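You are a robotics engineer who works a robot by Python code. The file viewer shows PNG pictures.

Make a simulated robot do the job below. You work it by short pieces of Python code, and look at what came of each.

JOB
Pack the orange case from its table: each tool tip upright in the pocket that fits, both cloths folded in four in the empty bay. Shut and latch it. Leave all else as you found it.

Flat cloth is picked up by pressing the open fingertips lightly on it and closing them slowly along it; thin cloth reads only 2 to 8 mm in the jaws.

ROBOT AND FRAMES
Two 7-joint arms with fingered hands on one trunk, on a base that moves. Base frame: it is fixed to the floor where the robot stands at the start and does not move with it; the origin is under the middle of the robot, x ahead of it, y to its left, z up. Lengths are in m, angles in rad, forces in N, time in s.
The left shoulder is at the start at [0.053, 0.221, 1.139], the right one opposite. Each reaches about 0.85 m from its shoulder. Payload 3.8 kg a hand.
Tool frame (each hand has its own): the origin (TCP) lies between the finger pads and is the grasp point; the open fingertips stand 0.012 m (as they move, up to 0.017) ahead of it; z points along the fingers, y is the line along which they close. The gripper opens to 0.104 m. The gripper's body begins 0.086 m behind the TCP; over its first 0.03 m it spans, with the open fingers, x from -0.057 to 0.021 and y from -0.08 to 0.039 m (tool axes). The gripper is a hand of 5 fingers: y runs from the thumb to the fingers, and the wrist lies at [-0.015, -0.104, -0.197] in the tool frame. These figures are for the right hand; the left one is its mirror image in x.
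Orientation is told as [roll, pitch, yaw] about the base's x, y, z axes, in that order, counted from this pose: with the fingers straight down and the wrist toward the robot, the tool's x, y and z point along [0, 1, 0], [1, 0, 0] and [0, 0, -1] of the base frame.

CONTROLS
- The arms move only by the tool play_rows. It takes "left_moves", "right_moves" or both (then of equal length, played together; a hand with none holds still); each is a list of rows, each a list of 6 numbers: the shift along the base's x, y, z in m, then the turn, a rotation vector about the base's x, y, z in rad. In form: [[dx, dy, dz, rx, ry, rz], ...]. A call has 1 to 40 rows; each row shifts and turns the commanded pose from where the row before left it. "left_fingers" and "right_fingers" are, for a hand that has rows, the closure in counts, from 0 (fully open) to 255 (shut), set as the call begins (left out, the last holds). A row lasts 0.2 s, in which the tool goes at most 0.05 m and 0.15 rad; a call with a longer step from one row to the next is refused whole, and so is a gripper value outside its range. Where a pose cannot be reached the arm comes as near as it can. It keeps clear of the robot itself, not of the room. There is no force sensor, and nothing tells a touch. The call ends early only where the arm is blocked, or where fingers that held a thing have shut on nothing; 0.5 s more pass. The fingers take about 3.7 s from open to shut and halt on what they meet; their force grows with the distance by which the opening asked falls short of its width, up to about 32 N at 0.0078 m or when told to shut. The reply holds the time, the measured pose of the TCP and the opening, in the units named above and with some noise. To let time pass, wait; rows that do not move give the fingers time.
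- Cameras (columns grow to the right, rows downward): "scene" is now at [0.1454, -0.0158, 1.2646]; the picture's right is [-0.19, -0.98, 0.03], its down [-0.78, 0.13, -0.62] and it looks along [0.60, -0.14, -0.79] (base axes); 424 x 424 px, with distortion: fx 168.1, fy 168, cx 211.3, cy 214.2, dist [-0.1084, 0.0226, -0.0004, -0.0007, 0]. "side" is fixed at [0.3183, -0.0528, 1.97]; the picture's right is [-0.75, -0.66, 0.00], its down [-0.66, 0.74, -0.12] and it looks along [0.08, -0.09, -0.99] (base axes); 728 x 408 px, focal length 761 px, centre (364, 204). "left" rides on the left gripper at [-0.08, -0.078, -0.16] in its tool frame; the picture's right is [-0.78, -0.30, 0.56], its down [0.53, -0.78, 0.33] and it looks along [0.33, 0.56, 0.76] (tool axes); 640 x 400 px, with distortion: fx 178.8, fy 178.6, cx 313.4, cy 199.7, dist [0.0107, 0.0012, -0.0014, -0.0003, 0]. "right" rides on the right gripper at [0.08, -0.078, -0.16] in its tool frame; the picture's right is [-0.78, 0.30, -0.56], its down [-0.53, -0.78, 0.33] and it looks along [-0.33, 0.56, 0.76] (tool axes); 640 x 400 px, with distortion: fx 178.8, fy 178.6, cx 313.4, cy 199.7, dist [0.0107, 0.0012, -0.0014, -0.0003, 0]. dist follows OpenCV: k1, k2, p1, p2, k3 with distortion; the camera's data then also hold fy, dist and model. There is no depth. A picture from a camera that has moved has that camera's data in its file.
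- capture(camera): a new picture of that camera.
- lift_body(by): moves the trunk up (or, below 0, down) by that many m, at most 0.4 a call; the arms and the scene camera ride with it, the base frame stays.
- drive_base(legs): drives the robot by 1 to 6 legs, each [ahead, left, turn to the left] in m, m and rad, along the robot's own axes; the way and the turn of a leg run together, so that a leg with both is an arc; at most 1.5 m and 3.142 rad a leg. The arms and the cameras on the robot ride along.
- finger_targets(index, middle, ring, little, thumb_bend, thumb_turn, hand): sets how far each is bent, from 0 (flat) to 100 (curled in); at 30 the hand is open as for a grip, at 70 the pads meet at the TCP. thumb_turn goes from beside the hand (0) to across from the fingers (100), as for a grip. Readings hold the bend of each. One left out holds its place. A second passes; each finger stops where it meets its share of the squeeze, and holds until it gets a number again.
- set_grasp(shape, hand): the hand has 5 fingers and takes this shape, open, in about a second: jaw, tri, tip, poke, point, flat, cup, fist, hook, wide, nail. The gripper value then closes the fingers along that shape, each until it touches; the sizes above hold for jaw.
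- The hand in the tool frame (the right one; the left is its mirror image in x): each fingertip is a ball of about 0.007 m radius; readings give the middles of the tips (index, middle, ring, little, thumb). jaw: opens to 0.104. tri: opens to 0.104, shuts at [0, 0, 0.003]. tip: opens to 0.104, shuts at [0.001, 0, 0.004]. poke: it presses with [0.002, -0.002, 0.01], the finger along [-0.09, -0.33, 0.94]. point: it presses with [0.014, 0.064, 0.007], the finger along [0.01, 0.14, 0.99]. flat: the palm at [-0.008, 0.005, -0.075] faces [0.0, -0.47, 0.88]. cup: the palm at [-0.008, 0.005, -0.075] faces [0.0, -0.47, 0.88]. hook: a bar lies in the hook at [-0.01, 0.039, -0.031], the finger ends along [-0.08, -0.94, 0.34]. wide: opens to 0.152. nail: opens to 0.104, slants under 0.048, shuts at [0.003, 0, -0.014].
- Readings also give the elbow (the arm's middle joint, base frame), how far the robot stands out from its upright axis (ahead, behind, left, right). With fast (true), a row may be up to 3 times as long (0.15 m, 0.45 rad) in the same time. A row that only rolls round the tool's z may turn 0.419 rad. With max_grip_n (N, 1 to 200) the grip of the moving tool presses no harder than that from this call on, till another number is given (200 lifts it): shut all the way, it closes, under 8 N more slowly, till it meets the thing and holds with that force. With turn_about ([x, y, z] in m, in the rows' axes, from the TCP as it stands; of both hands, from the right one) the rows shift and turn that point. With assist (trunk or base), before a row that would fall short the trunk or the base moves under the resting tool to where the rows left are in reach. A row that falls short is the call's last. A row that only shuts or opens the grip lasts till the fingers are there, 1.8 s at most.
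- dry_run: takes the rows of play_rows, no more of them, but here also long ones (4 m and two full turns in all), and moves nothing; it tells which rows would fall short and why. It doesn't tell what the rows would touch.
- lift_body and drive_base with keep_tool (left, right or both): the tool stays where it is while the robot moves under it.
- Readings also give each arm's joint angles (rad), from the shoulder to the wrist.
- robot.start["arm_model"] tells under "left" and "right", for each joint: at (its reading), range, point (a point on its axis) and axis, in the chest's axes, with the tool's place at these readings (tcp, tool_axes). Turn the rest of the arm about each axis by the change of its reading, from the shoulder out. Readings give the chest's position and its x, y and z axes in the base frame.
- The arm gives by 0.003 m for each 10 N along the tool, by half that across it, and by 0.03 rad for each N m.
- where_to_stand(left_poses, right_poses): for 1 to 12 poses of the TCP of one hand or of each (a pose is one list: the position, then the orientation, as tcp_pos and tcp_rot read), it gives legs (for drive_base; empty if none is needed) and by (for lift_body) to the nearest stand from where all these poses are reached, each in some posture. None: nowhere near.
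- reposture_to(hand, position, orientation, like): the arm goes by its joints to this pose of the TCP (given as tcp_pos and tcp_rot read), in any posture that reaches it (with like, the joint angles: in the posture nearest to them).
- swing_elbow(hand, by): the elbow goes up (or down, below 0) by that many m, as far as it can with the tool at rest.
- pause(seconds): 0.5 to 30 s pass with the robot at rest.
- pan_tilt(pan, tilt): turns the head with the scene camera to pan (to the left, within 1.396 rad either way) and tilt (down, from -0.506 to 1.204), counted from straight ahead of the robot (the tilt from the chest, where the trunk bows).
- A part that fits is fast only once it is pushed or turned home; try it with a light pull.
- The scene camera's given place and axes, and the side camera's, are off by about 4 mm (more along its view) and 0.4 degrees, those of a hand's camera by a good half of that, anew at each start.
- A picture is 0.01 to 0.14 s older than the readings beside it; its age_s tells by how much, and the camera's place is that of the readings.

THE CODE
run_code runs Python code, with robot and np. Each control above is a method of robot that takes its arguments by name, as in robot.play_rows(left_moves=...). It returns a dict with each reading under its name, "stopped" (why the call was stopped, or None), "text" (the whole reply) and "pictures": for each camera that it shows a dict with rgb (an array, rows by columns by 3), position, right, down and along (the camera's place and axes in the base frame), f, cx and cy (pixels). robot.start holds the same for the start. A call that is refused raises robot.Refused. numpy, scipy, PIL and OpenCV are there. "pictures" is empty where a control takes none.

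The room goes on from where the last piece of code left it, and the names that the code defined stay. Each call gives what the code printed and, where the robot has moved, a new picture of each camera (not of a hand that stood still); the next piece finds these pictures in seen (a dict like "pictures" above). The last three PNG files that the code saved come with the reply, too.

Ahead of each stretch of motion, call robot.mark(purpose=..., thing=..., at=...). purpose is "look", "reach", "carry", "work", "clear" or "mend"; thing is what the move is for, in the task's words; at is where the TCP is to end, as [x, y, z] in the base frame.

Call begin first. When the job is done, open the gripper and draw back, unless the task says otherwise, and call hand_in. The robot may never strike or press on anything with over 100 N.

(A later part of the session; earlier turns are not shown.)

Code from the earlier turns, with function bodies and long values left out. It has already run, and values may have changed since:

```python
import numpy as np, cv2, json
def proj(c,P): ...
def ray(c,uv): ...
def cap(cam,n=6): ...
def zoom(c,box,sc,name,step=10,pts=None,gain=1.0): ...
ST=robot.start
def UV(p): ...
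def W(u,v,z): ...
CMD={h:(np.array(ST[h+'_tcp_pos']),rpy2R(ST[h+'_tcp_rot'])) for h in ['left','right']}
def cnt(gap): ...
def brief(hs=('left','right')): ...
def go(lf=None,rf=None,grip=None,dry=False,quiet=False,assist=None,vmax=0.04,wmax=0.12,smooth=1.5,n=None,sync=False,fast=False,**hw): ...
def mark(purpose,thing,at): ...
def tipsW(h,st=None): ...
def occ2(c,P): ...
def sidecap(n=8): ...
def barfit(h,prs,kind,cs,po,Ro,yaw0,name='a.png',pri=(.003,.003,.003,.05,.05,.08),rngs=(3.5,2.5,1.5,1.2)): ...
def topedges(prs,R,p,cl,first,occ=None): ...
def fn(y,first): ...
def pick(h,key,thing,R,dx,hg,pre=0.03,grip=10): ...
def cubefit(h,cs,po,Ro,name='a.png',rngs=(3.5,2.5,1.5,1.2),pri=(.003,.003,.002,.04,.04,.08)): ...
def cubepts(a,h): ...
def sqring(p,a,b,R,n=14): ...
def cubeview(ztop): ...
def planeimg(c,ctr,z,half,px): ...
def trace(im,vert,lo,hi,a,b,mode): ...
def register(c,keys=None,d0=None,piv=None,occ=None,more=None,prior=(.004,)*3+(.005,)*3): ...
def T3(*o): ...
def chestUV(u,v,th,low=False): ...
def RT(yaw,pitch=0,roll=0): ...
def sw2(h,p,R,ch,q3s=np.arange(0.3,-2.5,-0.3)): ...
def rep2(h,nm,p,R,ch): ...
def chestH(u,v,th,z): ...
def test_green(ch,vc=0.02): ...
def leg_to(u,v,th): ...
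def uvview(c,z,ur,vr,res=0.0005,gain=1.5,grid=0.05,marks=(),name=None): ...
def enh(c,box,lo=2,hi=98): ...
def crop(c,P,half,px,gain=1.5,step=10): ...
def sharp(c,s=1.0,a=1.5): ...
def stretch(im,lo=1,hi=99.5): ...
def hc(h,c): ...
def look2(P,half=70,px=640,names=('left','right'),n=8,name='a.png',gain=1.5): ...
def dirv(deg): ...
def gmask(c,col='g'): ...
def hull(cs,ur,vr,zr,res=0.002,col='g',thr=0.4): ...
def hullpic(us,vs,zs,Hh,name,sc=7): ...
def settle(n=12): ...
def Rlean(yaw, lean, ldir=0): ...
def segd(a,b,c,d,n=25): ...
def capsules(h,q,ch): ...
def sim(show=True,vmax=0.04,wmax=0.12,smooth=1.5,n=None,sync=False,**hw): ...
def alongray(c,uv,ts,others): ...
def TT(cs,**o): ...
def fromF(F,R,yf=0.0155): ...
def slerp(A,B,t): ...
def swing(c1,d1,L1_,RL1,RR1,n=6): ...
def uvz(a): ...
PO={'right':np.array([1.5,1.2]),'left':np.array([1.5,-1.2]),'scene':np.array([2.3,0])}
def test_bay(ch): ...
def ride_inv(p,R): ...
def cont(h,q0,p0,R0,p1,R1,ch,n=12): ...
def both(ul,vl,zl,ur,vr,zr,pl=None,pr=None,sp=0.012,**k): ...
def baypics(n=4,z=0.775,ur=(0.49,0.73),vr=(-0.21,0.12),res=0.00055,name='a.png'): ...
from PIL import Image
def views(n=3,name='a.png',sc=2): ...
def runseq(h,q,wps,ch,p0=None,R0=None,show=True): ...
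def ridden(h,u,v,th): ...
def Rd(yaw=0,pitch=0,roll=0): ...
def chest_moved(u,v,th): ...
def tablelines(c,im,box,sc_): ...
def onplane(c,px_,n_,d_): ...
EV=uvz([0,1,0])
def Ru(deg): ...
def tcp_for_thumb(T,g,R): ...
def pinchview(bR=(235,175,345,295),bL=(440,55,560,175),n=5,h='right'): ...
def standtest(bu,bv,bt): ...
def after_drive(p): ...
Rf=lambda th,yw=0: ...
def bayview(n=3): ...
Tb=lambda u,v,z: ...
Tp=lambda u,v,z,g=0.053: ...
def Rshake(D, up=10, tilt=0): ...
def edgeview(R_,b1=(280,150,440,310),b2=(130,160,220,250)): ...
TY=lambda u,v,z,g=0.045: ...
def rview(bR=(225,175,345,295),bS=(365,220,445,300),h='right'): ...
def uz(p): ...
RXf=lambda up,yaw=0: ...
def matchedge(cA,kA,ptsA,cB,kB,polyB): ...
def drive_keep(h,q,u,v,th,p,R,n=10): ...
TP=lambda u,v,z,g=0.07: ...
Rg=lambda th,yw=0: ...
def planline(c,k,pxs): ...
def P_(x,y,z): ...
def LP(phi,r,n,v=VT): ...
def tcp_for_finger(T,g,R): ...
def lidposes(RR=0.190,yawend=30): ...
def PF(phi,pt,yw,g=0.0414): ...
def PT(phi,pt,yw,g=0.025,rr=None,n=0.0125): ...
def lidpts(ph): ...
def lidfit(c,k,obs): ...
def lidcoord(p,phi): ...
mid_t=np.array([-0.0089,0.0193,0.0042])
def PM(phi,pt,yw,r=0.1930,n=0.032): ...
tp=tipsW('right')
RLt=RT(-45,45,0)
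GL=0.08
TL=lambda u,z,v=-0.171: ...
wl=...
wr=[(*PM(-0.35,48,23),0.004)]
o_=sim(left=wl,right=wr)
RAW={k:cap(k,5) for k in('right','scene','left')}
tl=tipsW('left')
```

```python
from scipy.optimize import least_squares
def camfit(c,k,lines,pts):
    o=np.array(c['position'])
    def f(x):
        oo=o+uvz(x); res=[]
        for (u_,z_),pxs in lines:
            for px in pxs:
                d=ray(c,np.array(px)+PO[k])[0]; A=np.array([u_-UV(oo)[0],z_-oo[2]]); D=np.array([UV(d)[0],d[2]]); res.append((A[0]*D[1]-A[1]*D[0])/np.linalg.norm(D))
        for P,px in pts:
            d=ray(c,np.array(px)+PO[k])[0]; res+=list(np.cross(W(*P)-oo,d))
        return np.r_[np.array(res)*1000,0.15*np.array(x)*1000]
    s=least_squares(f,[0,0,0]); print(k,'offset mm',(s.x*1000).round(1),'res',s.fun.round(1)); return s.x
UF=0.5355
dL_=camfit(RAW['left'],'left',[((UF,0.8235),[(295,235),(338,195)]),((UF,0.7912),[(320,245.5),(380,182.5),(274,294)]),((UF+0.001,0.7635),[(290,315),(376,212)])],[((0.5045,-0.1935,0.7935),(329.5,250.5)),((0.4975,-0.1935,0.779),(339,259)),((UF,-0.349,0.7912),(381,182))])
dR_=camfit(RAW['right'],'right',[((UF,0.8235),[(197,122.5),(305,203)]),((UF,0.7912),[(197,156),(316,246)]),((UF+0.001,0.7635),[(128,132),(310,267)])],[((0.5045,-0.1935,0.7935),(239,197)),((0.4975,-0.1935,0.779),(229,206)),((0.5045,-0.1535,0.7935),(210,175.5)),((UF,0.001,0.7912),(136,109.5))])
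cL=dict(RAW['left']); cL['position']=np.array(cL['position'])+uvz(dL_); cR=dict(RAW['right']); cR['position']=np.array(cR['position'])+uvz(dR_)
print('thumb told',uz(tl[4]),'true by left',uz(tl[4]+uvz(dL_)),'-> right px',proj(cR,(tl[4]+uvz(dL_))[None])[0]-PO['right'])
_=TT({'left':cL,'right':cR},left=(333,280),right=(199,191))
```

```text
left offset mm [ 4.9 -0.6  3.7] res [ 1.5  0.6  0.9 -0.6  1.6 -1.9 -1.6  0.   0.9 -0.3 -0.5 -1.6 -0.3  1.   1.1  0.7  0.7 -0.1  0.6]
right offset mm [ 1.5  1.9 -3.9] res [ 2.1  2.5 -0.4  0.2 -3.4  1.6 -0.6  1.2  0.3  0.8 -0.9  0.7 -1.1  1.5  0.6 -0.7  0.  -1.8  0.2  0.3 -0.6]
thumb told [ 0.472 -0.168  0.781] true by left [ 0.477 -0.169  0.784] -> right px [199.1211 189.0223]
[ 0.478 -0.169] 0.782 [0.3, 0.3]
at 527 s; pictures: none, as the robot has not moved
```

```python
OFF=np.array([0.0053,-0.001,0.0025])
TLc=lambda u,z,v=-0.172: TL(u-OFF[0],z-OFF[2],v-OFF[1])
wl=[(TLc(0.485,0.7735),RLt,0.005),(TLc(0.4925,0.7745),RLt,0.004),(TLc(0.4965,0.784),RLt,0.004),(TLc(0.5005,0.7915),RLt,0.004),(TLc(0.503,0.7955),RLt,0.004)]
mark('work','latch',TLc(0.5125,0.801))
go(left=wl,grip=7,smooth=1.0)
def latchview():
    R_={k:cap(k,5) for k in('right','left')}
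    a1=zoom(sharp(R_['right']),(175,135,285,235),9,'b.png',gain=2.0); a2=zoom(sharp(R_['left']),(285,225,365,315),10,'b.png',gain=2.0)
    Image.fromarray(np.hstack([a1,a2])).save('b.png'); print('thumb',uz(tipsW('left')[4]+uvz(OFF)),ST['left_bend']); return R_
RAW=latchview()
```

```text
left tcp [ 0.5444 -0.1094  0.8289] uv [ 0.5206 -0.1932] rpy [  0.  -44.7 -36.1] err mm [ 0.3  0.3 -0.2] gap 0.0801 elb [0.134  0.2461 0.8911] v=0.222 q [0.754, 0.436, -1.168, 1.824, 0.115, -0.272, 0.588]
t 529.6 chest [0.0662, -0.1254, 1.1231] base [0.0485, -0.1297, 0.377] stopped: None
thumb [ 0.504 -0.171  0.796] [39.0, 40.0, 95.0, 96.0, 40.0, 99.0]
at 530 s; pictures: scene, left, side, b.png
```

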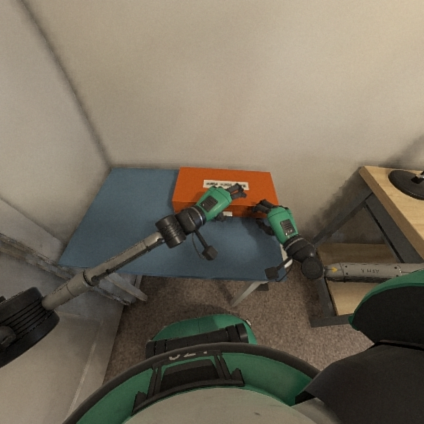

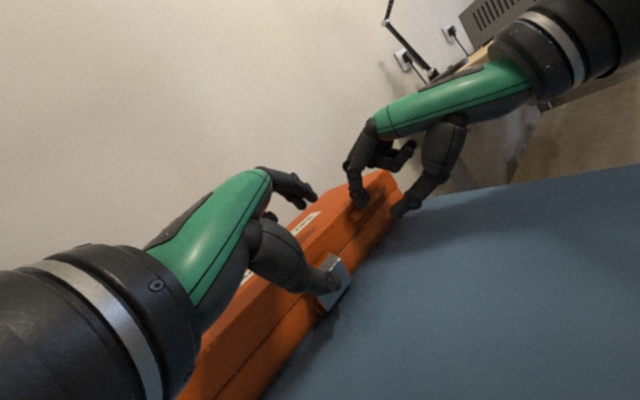

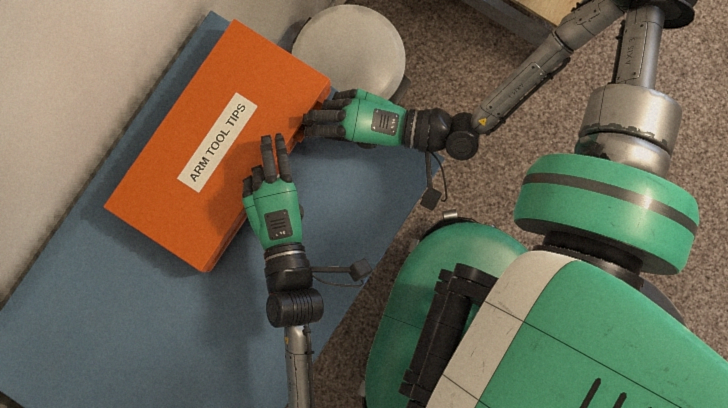

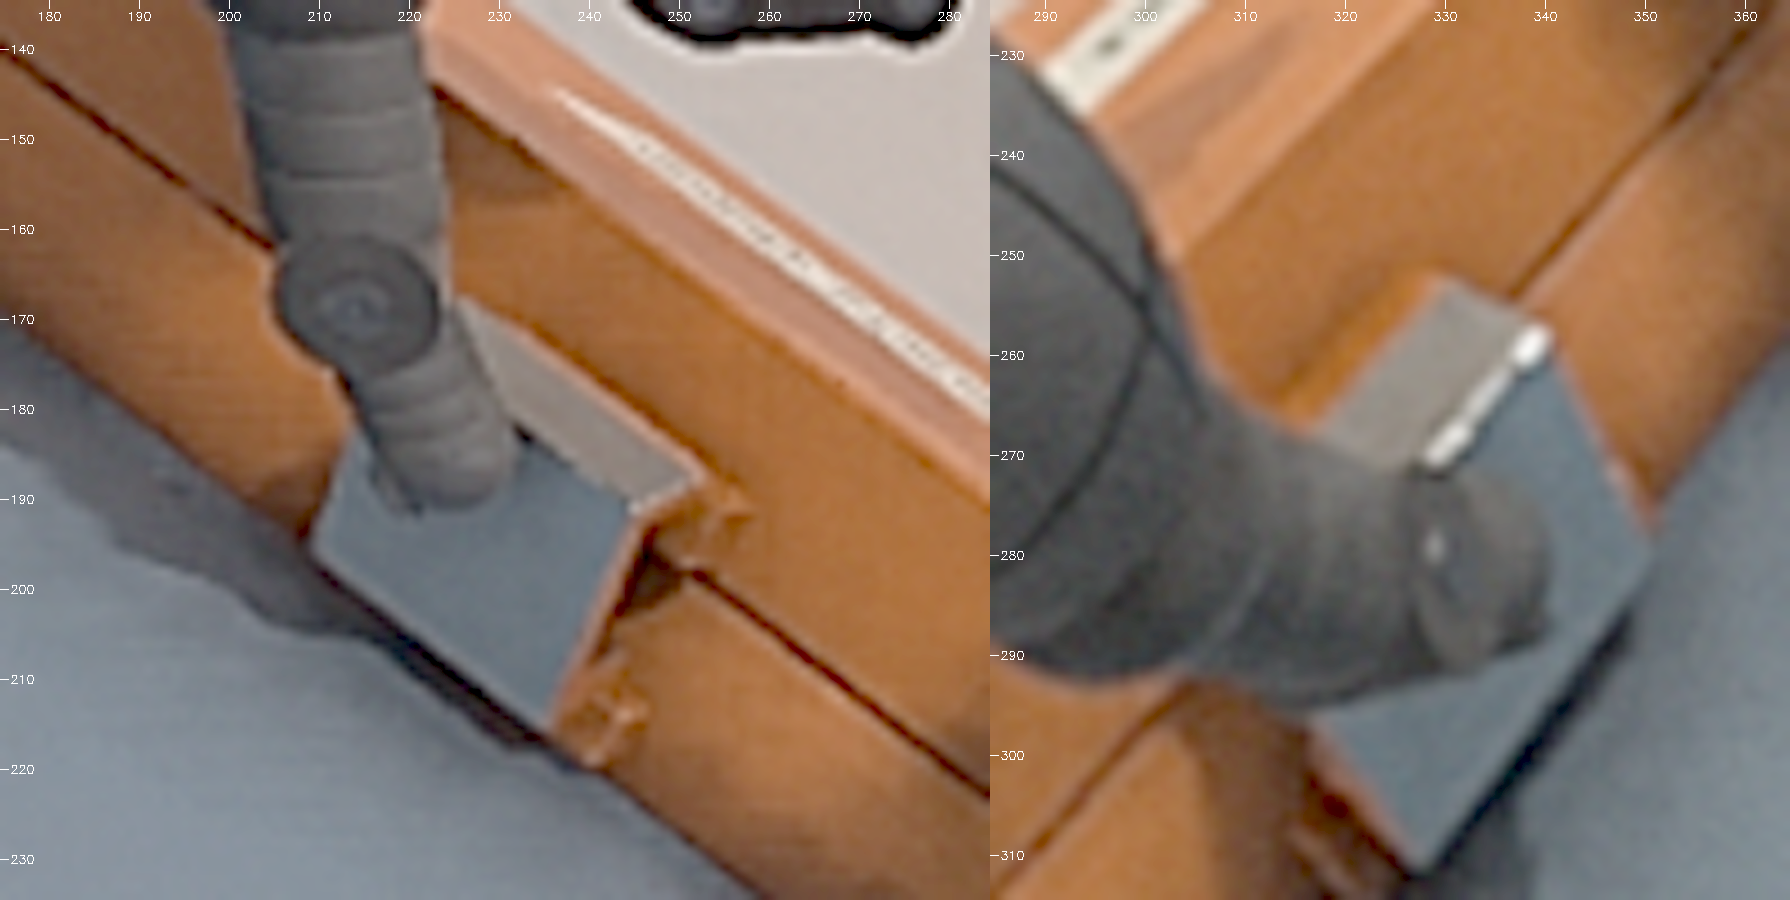

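```python
def corr(R_):
    a=dict(R_['left']); a['position']=np.array(a['position'])+uvz(dL_); b=dict(R_['right']); b['position']=np.array(b['position'])+uvz(dR_); return {'left':a,'right':b}
CC=corr(RAW)
p1=TT(CC,right=(245,191),left=(339.5,258)); p2=TT(CC,right=(235.5,215.5),left=(350.5,280)); p3=TT(CC,right=(252.5,187),left=(329.5,252.5))
print('web angle',np.degrees(np.arctan2(p1[2]-p2[2],UV(p2)[0]-UV(p1)[0])).round(1))
go(left=[(TLc(0.5075,0.7975),RLt,0.003),(TLc(0.5125,0.7985),RLt,0.002)],grip=7,smooth=1.0)
RAW=latchview()
```

```text
[ 0.51   -0.1924] 0.801 [0.0, 0.0]
[ 0.5273 -0.193 ] 0.763 [0.3, 0.3]
[ 0.5227 -0.1921] 0.806 [0.2, 0.2]
web angle 65.0
left tcp [ 0.5537 -0.1072  0.8318] uv [ 0.5301 -0.1925] rpy [  0.1 -44.7 -36.1] err mm [ 0.3  1.1 -0.3] gap 0.0814 elb [0.1419 0.246  0.896 ] v=0.221 q [0.787, 0.428, -1.176, 1.796, 0.138, -0.264, 0.59]
t 531.3 chest [0.0661, -0.1254, 1.1231] base [0.0485, -0.1297, 0.377] stopped: None
thumb [ 0.513 -0.17   0.798] [39.0, 40.0, 95.0, 96.0, 38.0, 99.0]
at 531 s; pictures: scene, left, side, b.png
```

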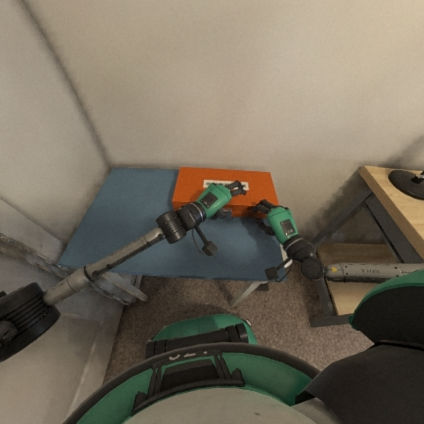

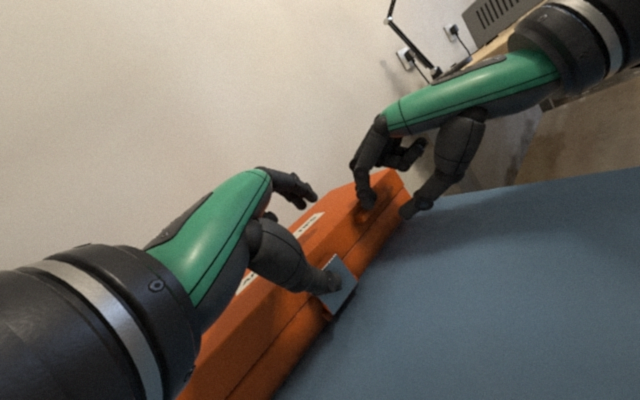

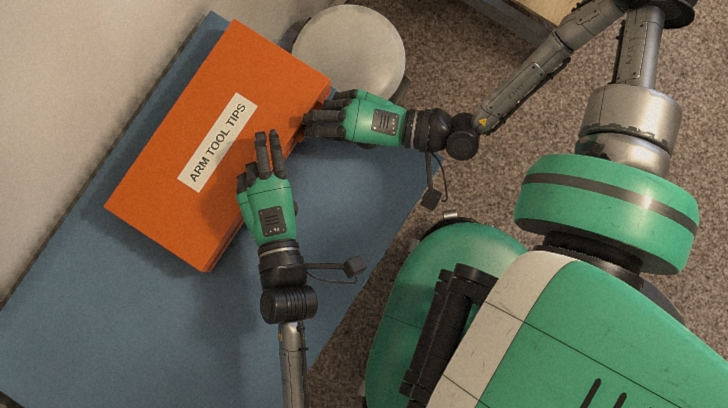

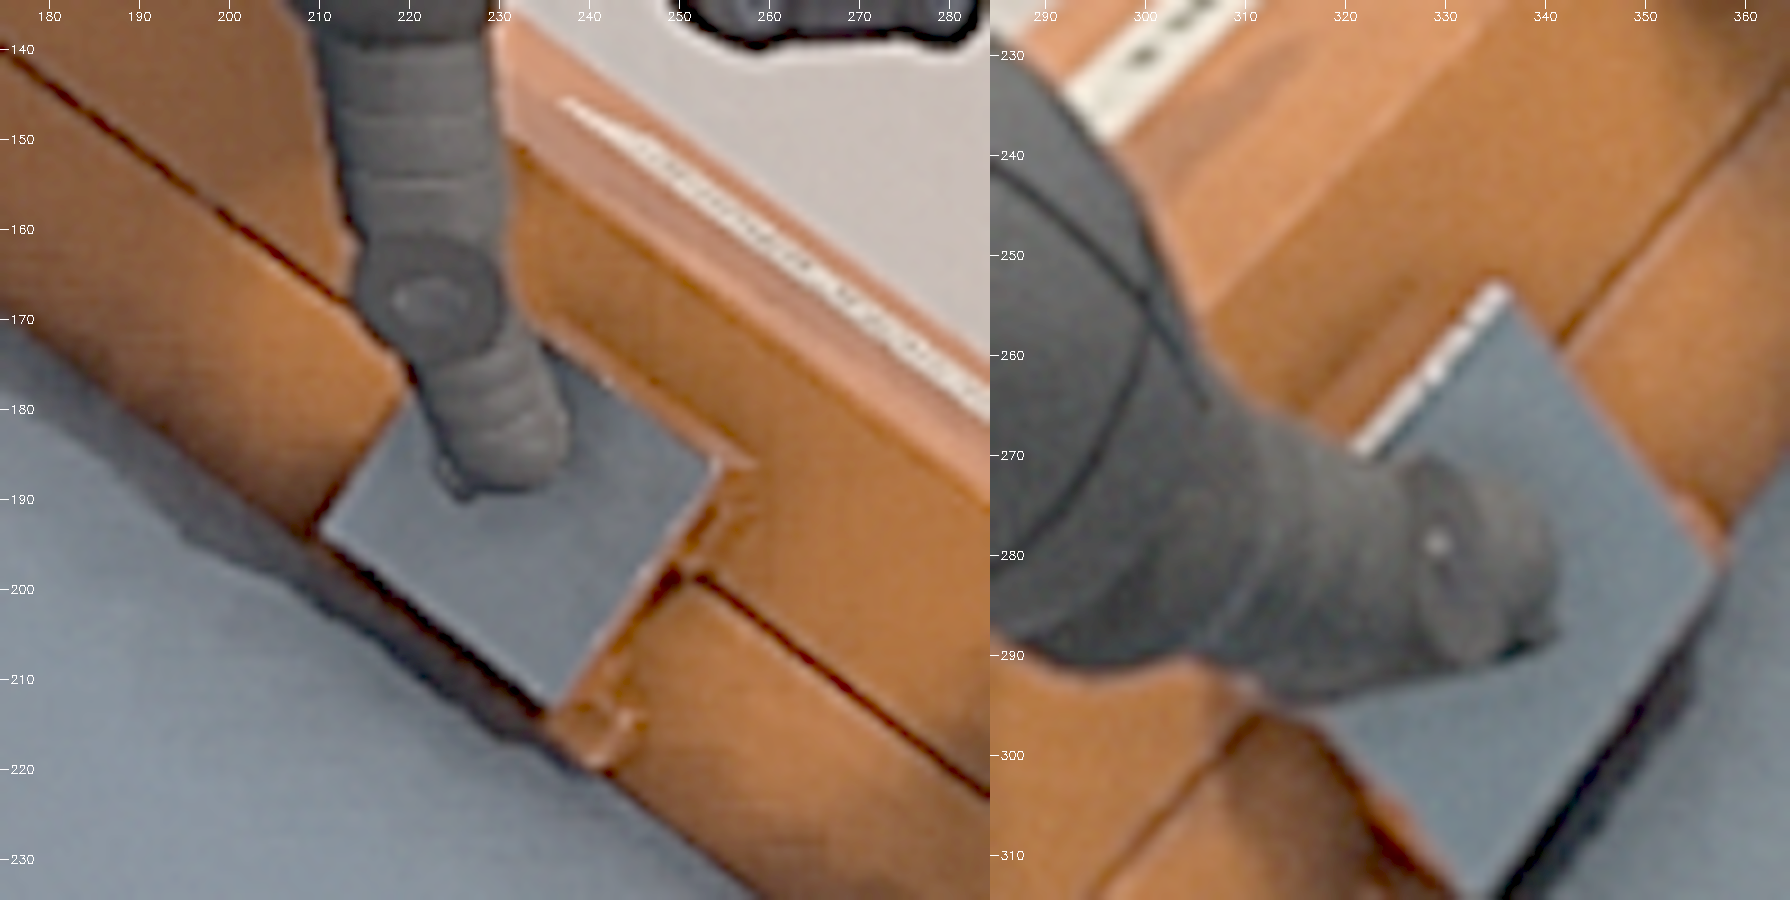

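```python
CC=corr(RAW)
p1=TT(CC,right=(254.3,185.5),left=(335.5,253.3)); p2=TT(CC,right=(236.3,213),left=(357,281.5))
print('web angle',np.degrees(np.arctan2(p1[2]-p2[2],UV(p2)[0]-UV(p1)[0])).round(1))
print('lip tip',onplane(CC['right'],np.array((258.3,186))+PO['right'],EV,-0.1925))
print(ST['left_fingertips'],ST['right_fingertips'],ST['right_bend'])
```

```text
[ 0.5221 -0.1926] 0.809 [0.1, 0.2]
[ 0.5245 -0.1927] 0.768 [0.3, 0.3]
web angle 86.7
lip tip [ 0.535 -0.192  0.809]
[[-0.0092, 0.046, 0.0041], [0.0082, 0.0453, 0.0045], [0.0243, -0.0078, -0.0543], [0.0358, -0.0091, -0.0611], [0.0009, -0.0483, 0.0033]] [[0.0091, 0.0184, 0.0041], [-0.0096, 0.0197, 0.0044], [-0.0246, -0.0067, -0.0548], [-0.0362, -0.0081, -0.0608], [0.0003, -0.02, 0.0027]] [61.0, 60.0, 95.0, 96.0, 60.0, 100.0]
at 531 s; pictures: none, as the robot has not moved
```

```python
go(left=[(TLc(0.5150,0.7985),RLt,0.001)],grip=7,smooth=1.0)
RAW=latchview(); print(ST['left_fingertips'][4])
r_=cap('side',3); zoom(sharp(r_),(90,0,340,285),3.5,'a.png',gain=1.3);
```

```text
left tcp [ 0.5567 -0.1072  0.8315] uv [ 0.5331 -0.193 ] rpy [  0.  -44.7 -36.1] err mm [ 0.8  0.7 -0.6] gap 0.0812 elb [0.144  0.2459 0.8968] v=0.220 q [0.798, 0.424, -1.18, 1.784, 0.145, -0.26, 0.59]
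t 533.0 chest [0.0659, -0.1255, 1.1231] base [0.0485, -0.1297, 0.377] stopped: None
thumb [ 0.515 -0.171  0.798] [39.0, 40.0, 95.0, 96.0, 39.0, 98.0]
[-0.0004, -0.0491, 0.0025]
at 533 s; pictures: scene, left, side, b.png, a.png
```

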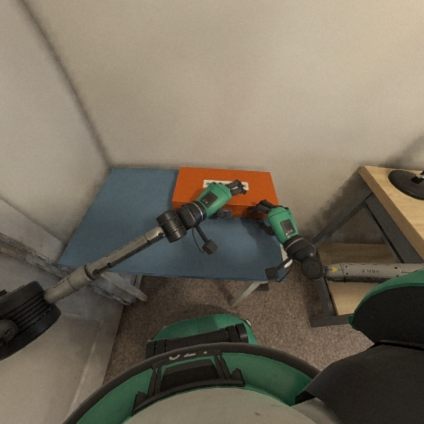

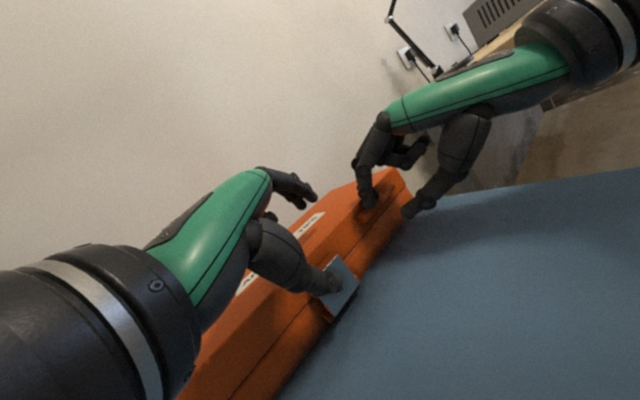

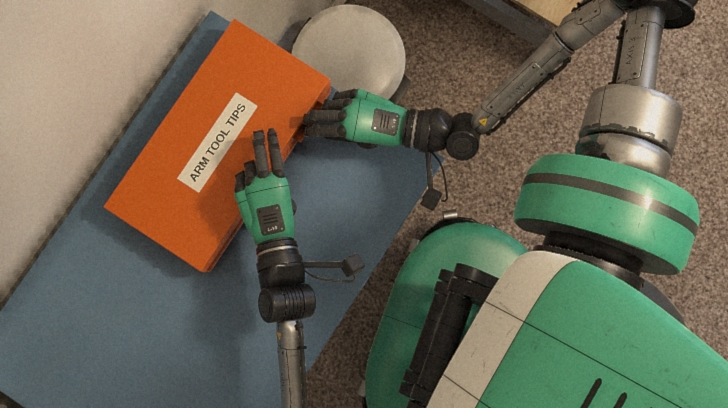

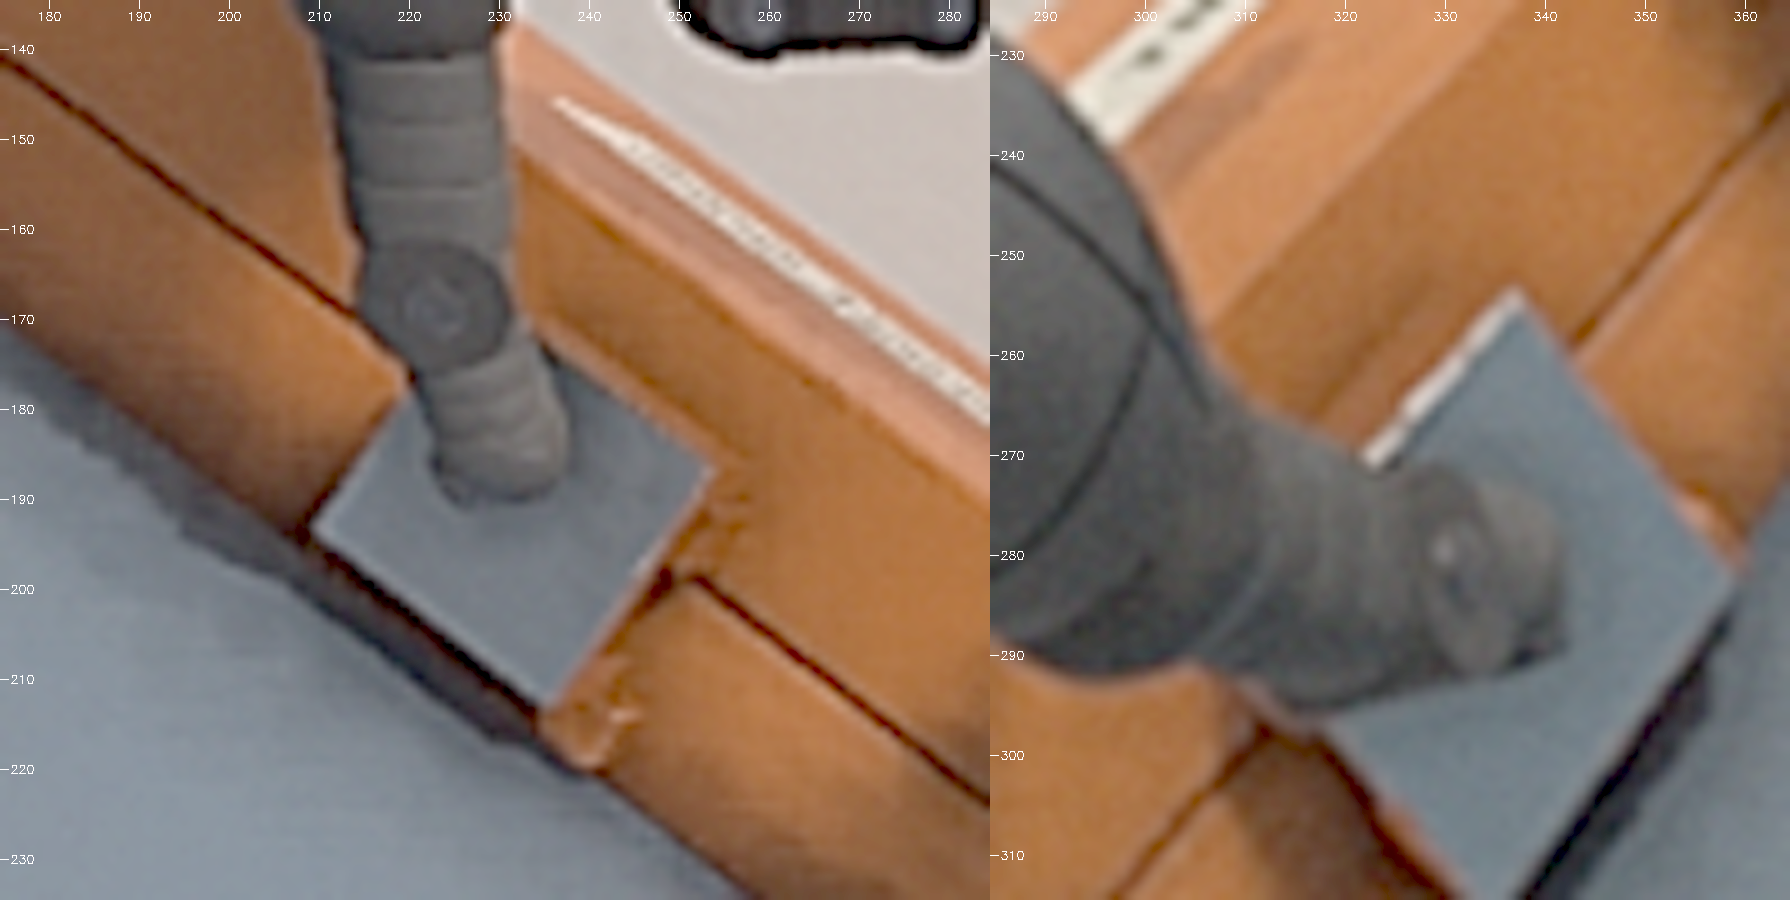

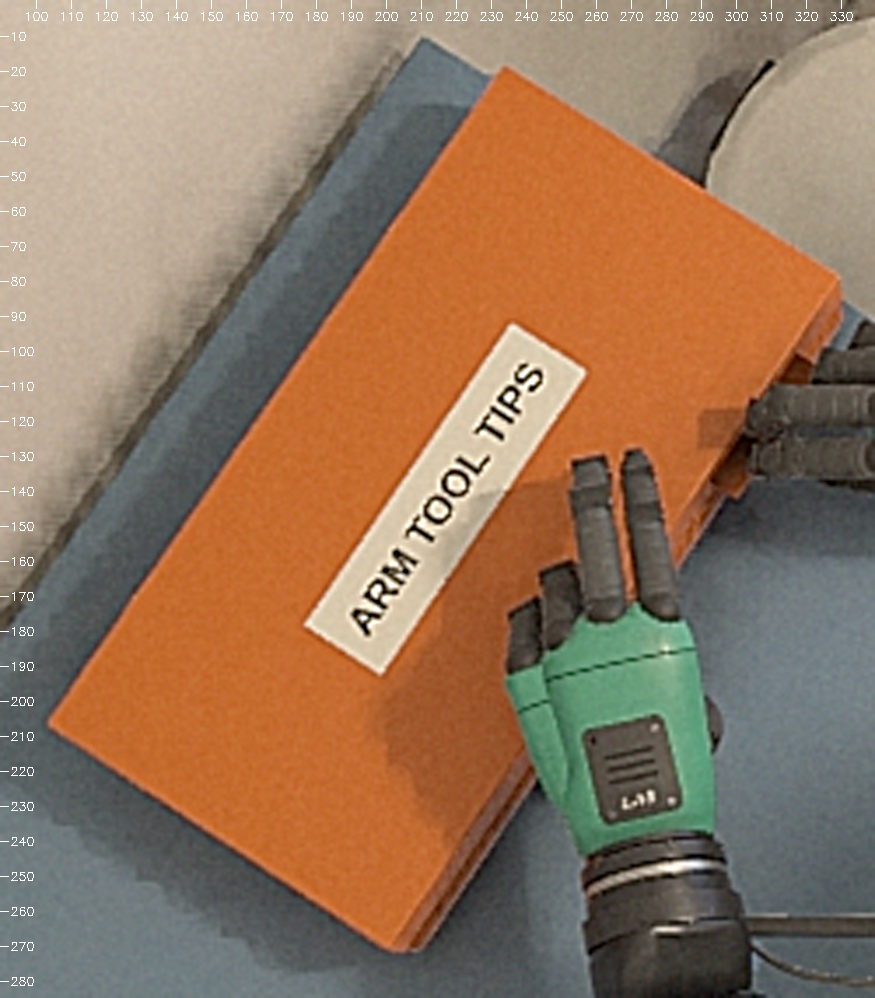

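```python
RRt=CMD['right'][1]; g1=0.036
TR=lambda u,z: tcp_for_thumb(W(u,-0.281,z),g1,RRt)
wl=[(TLc(0.495,0.800),RLt,0.008),(TLc(0.455,0.835,-0.115),RT(-35,42,0),0.025)]
wr=[(TR(0.497,0.800),RRt,0.003),(TR(0.5245,0.8015),RRt,0.006)]
o_=sim(left=wl,right=wr)
mark('clear','latch',wl[-1][0])
go(left=wl,right=wr,rf=cnt(g1),grip=7,smooth=1.0)
def seamview(nm):
    R_={k:cap(k,5) for k in('right','left')}
    a1=zoom(sharp(R_['right']),(170,130,350,280),6,nm,gain=2.0); a2=zoom(sharp(R_['left']),(290,165,440,315),6,nm,gain=2.0)
    Image.fromarray(np.hstack([a1,a2])).save(nm); print([uz(p_).tolist() for p_ in tipsW('right')[[0,1,4]]],ST['right_bend']); return R_
RAW0=seamview('a.png')
```

```text
left N 11 err 0.0000 q [ 0.54  0.58 -1.    2.2  -0.02 -0.57  0.64] elbow [0.11 0.25] 0.88 wrist [ 0.31 -0.  ] 0.95
right N 11 err 0.0000 q [ 0.5   1.46 -1.19  2.25 -1.1  -0.87  2.23] elbow [ 0.22 -0.62] 1.06 wrist [ 0.35 -0.37] 0.88
arm-arm (0.041, 3, 'fing', 'fing') left max v 0.327 lowest over table (0.806, 0, 'right', 'wrist')
left tcp [ 0.4898 -0.0597  0.8682] uv [ 0.4744 -0.1356] rpy [  0.  -41.9 -25.8] err mm [ 2.1  1.3 -0.4] gap 0.0805 elb [0.072  0.266  0.8838] v=0.251 q [0.559, 0.588, -1.011, 2.194, -0.03, -0.578, 0.672]
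right tcp [ 0.575  -0.1868  0.823 ] uv [ 0.5387 -0.2744] rpy [  0.2 -48.   32. ] err mm [0.1 0.7 0.2] gap 0.0367 elb [ 0.317  -0.5729  1.0653] v=-0.615 q [0.496, 1.464, -1.178, 2.253, -1.1, -0.867, 2.232]
t 535.5 chest [0.0665, -0.1255, 1.1229] base [0.0485, -0.1297, 0.377] stopped: None
[[0.553, -0.259, 0.839], [0.561, -0.275, 0.839], [0.525, -0.28, 0.801]] [56.0, 56.0, 95.0, 96.0, 56.0, 100.0]
at 535 s; pictures: scene, right, left, side, a.png
```

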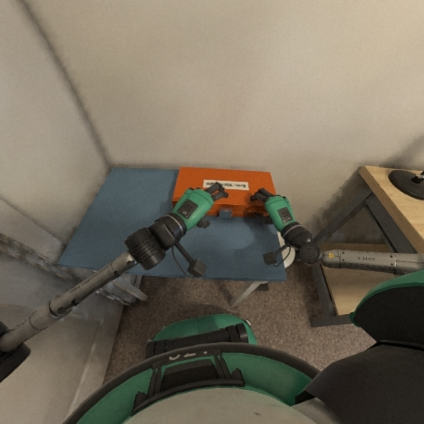

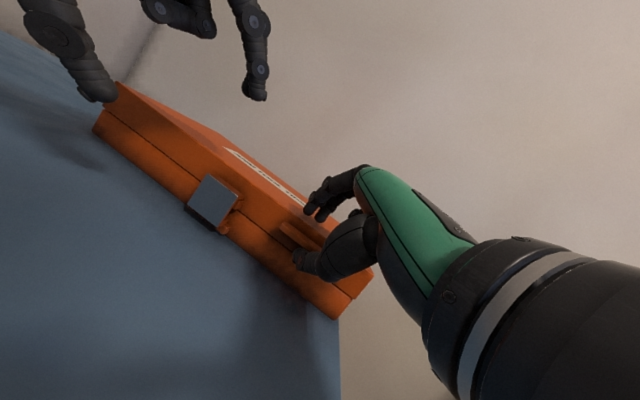

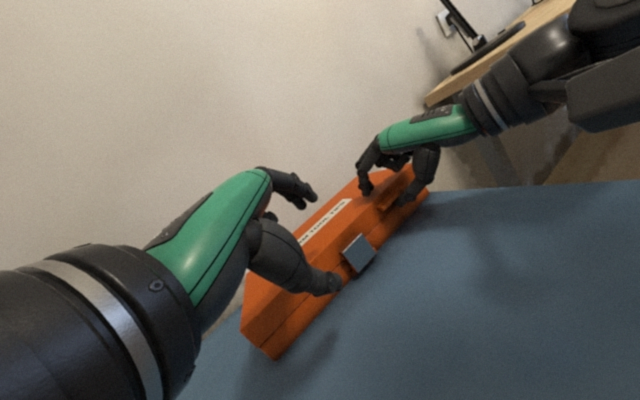

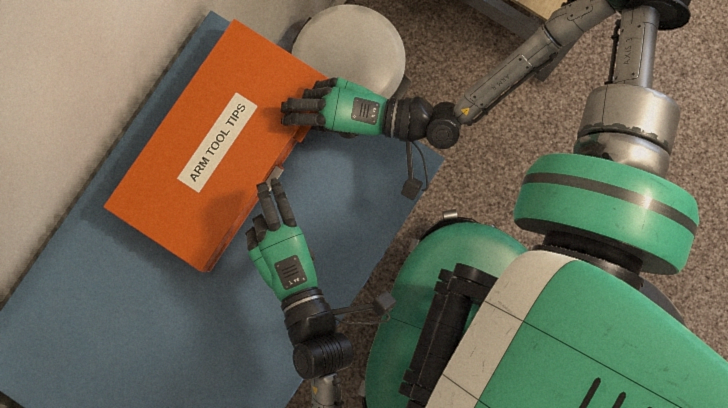

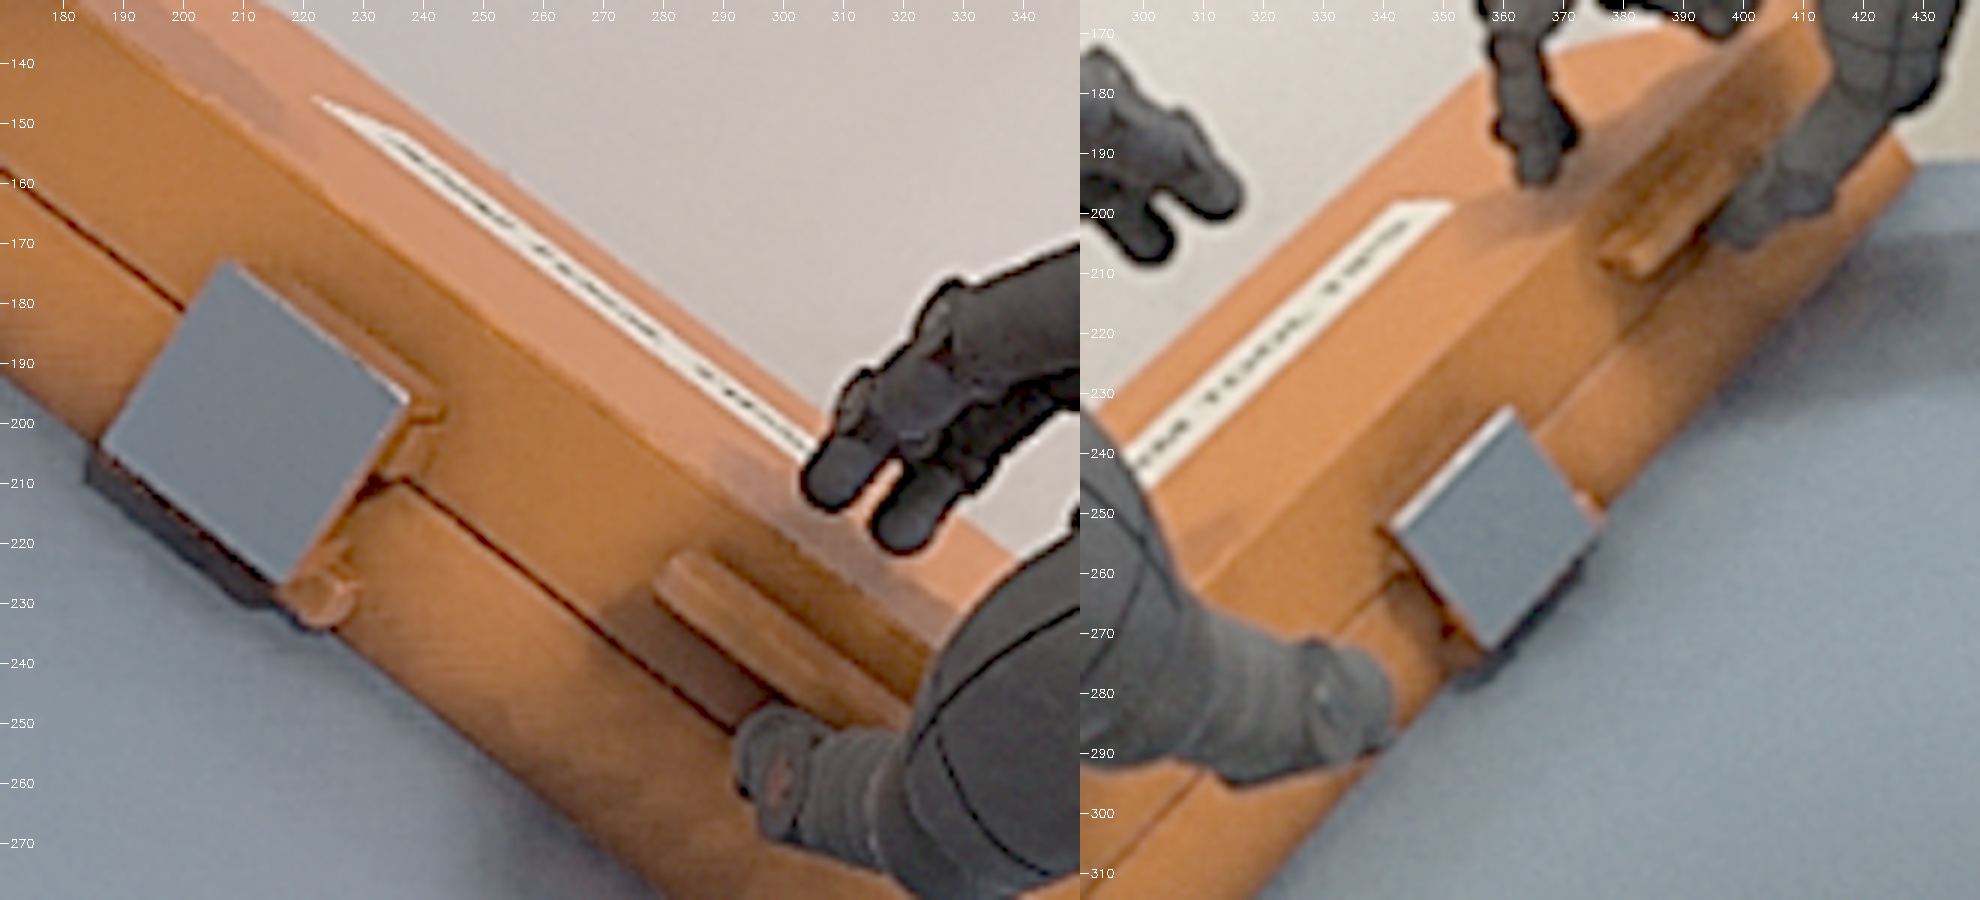

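```python
mark('work','latch',TR(0.5245,0.811))
r=go(right=[(TR(0.5245,0.811),RRt,0.002)],grip=7,smooth=1.0)
print(brief())
print(tipsW('right'))
seamview('b.png')
```

```text
right tcp [ 0.5757 -0.1867  0.83  ] uv [ 0.5394 -0.2745] rpy [  0.3 -48.1  31.9] err mm [ 0.8  0.8 -2.3] gap 0.0387 elb [ 0.3171 -0.5739  1.0689] v=-0.616 q [0.501, 1.48, -1.169, 2.272, -1.082, -0.866, 2.225]
t 537.2 chest [0.0668, -0.1259, 1.1229] base [0.0485, -0.1297, 0.377] stopped: None
left tcp [ 0.4899 -0.0602  0.8679] uv [ 0.4745 -0.1361] rpy [  0.  -41.9 -25.8] err mm [ 2.2  0.8 -0.7] gap 0.0805 elb [0.0721 0.2663 0.8829] v=0.252 q [0.557, 0.586, -1.011, 2.196, -0.031, -0.578, 0.672]
right tcp [ 0.5757 -0.1867  0.83  ] uv [ 0.5394 -0.2745] rpy [  0.3 -48.1  31.9] err mm [ 0.8  0.8 -2.3] gap 0.0387 elb [ 0.3171 -0.5739  1.0689] v=-0.616 q [0.501, 1.48, -1.169, 2.272, -1.082, -0.866, 2.225]
t 537.2 chest [0.0668, -0.1259, 1.1229] base [0.0485, -0.1297, 0.377] stopped: None
None
[[ 0.5875 -0.1688  0.8462]
 [ 0.5976 -0.1836  0.8462]
 [ 0.5505 -0.2317  0.8616]
 [ 0.5521 -0.2444  0.8645]
 [ 0.5607 -0.1962  0.8055]]
[[0.554, -0.259, 0.846], [0.562, -0.275, 0.846], [0.523, -0.282, 0.805]] [56.0, 56.0, 95.0, 96.0, 54.0, 100.0]
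at 537 s; pictures: scene, right, side, b.png
```

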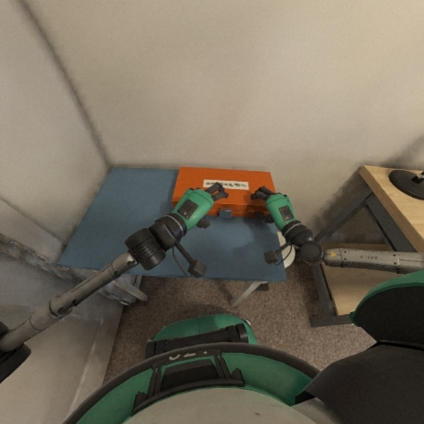

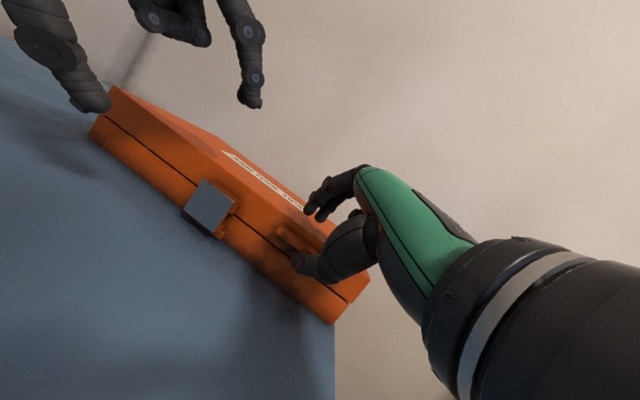

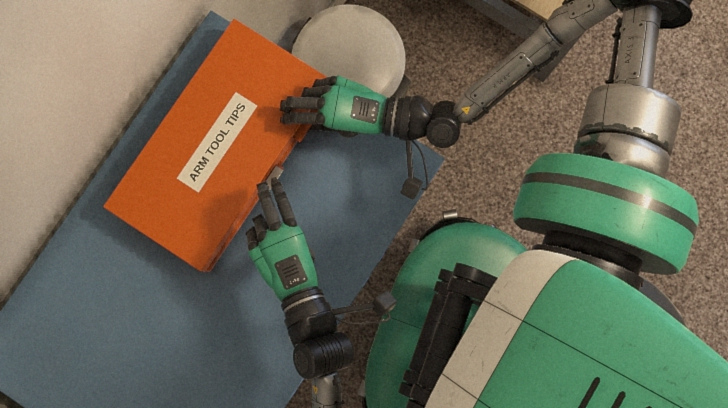

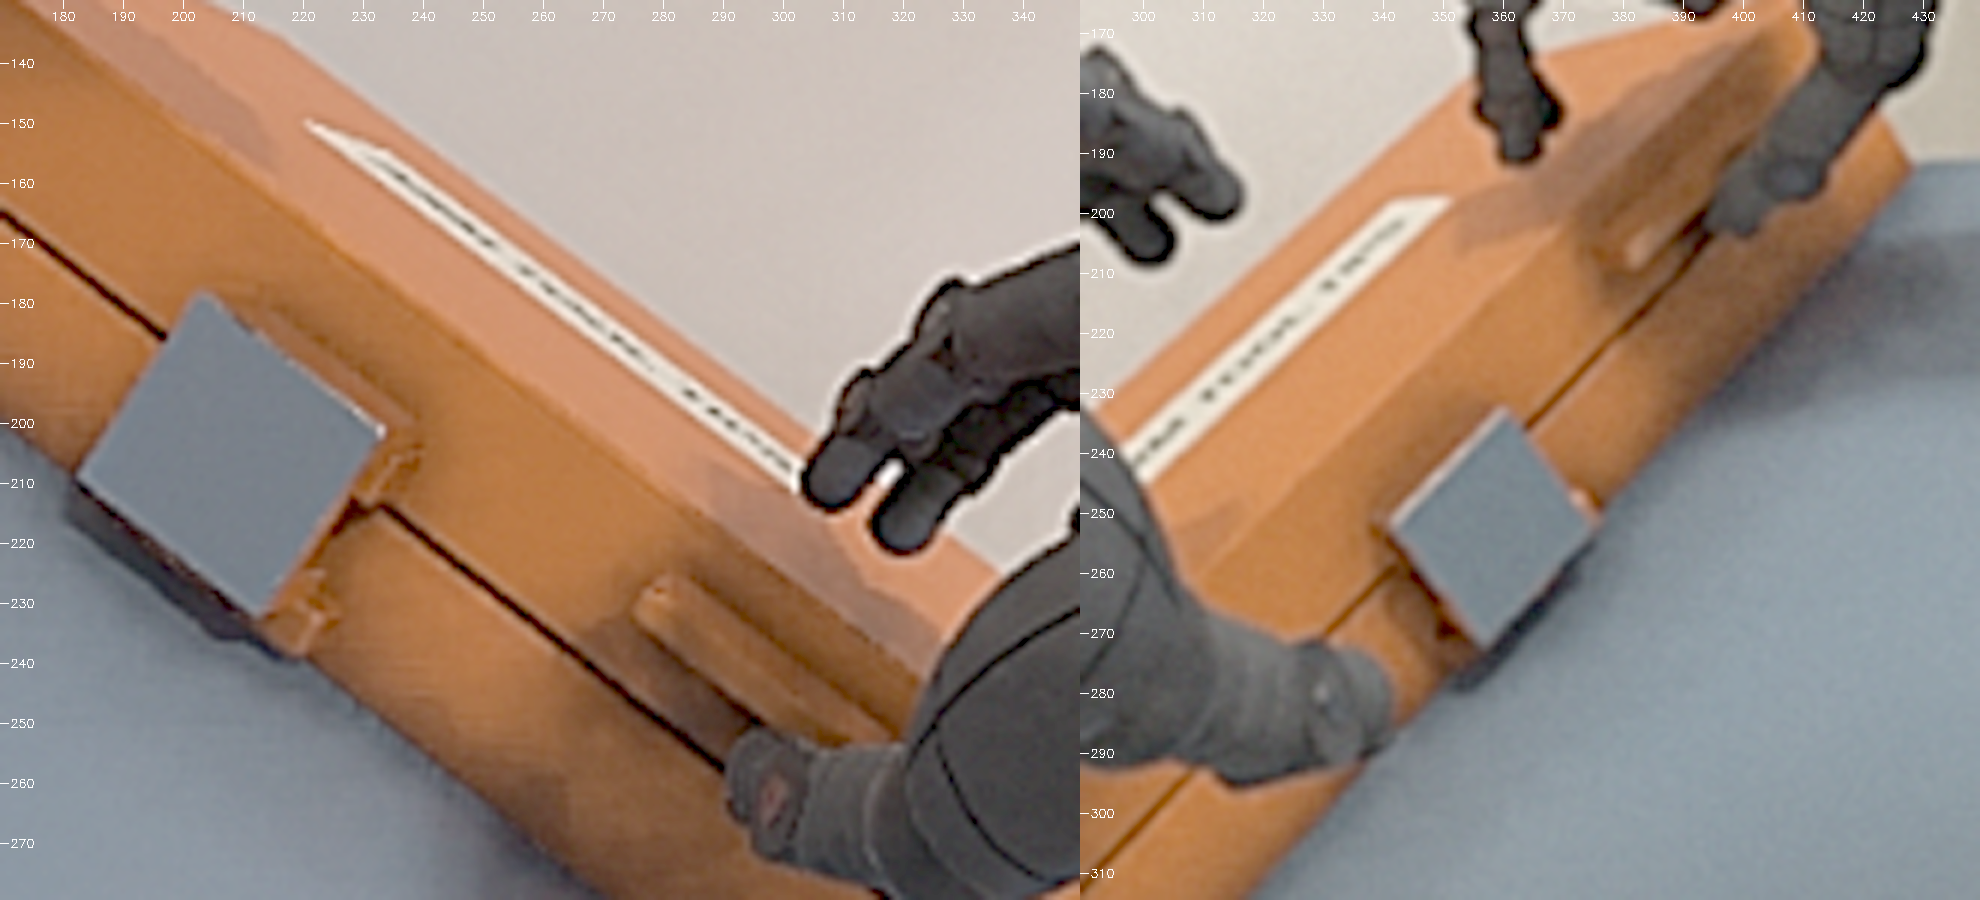

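```python
RAW1={k:cap(k,5) for k in('right','left')}
a0=zoom(sharp(RAW0['left']),(290,165,440,315),6,'c.png',gain=2.0); a1=zoom(sharp(RAW1['left']),(290,165,440,315),6,'c.png',gain=2.0)
Image.fromarray(np.hstack([a0,a1])).save('c.png')
a0=zoom(sharp(RAW0['right']),(170,130,350,280),5,'d.png',gain=2.0); a1=zoom(sharp(RAW1['right']),(170,130,350,280),5,'d.png',gain=2.0)
Image.fromarray(np.hstack([a0,a1])).save('d.png')
```

```text
at 537 s; pictures: c.png, d.png
```

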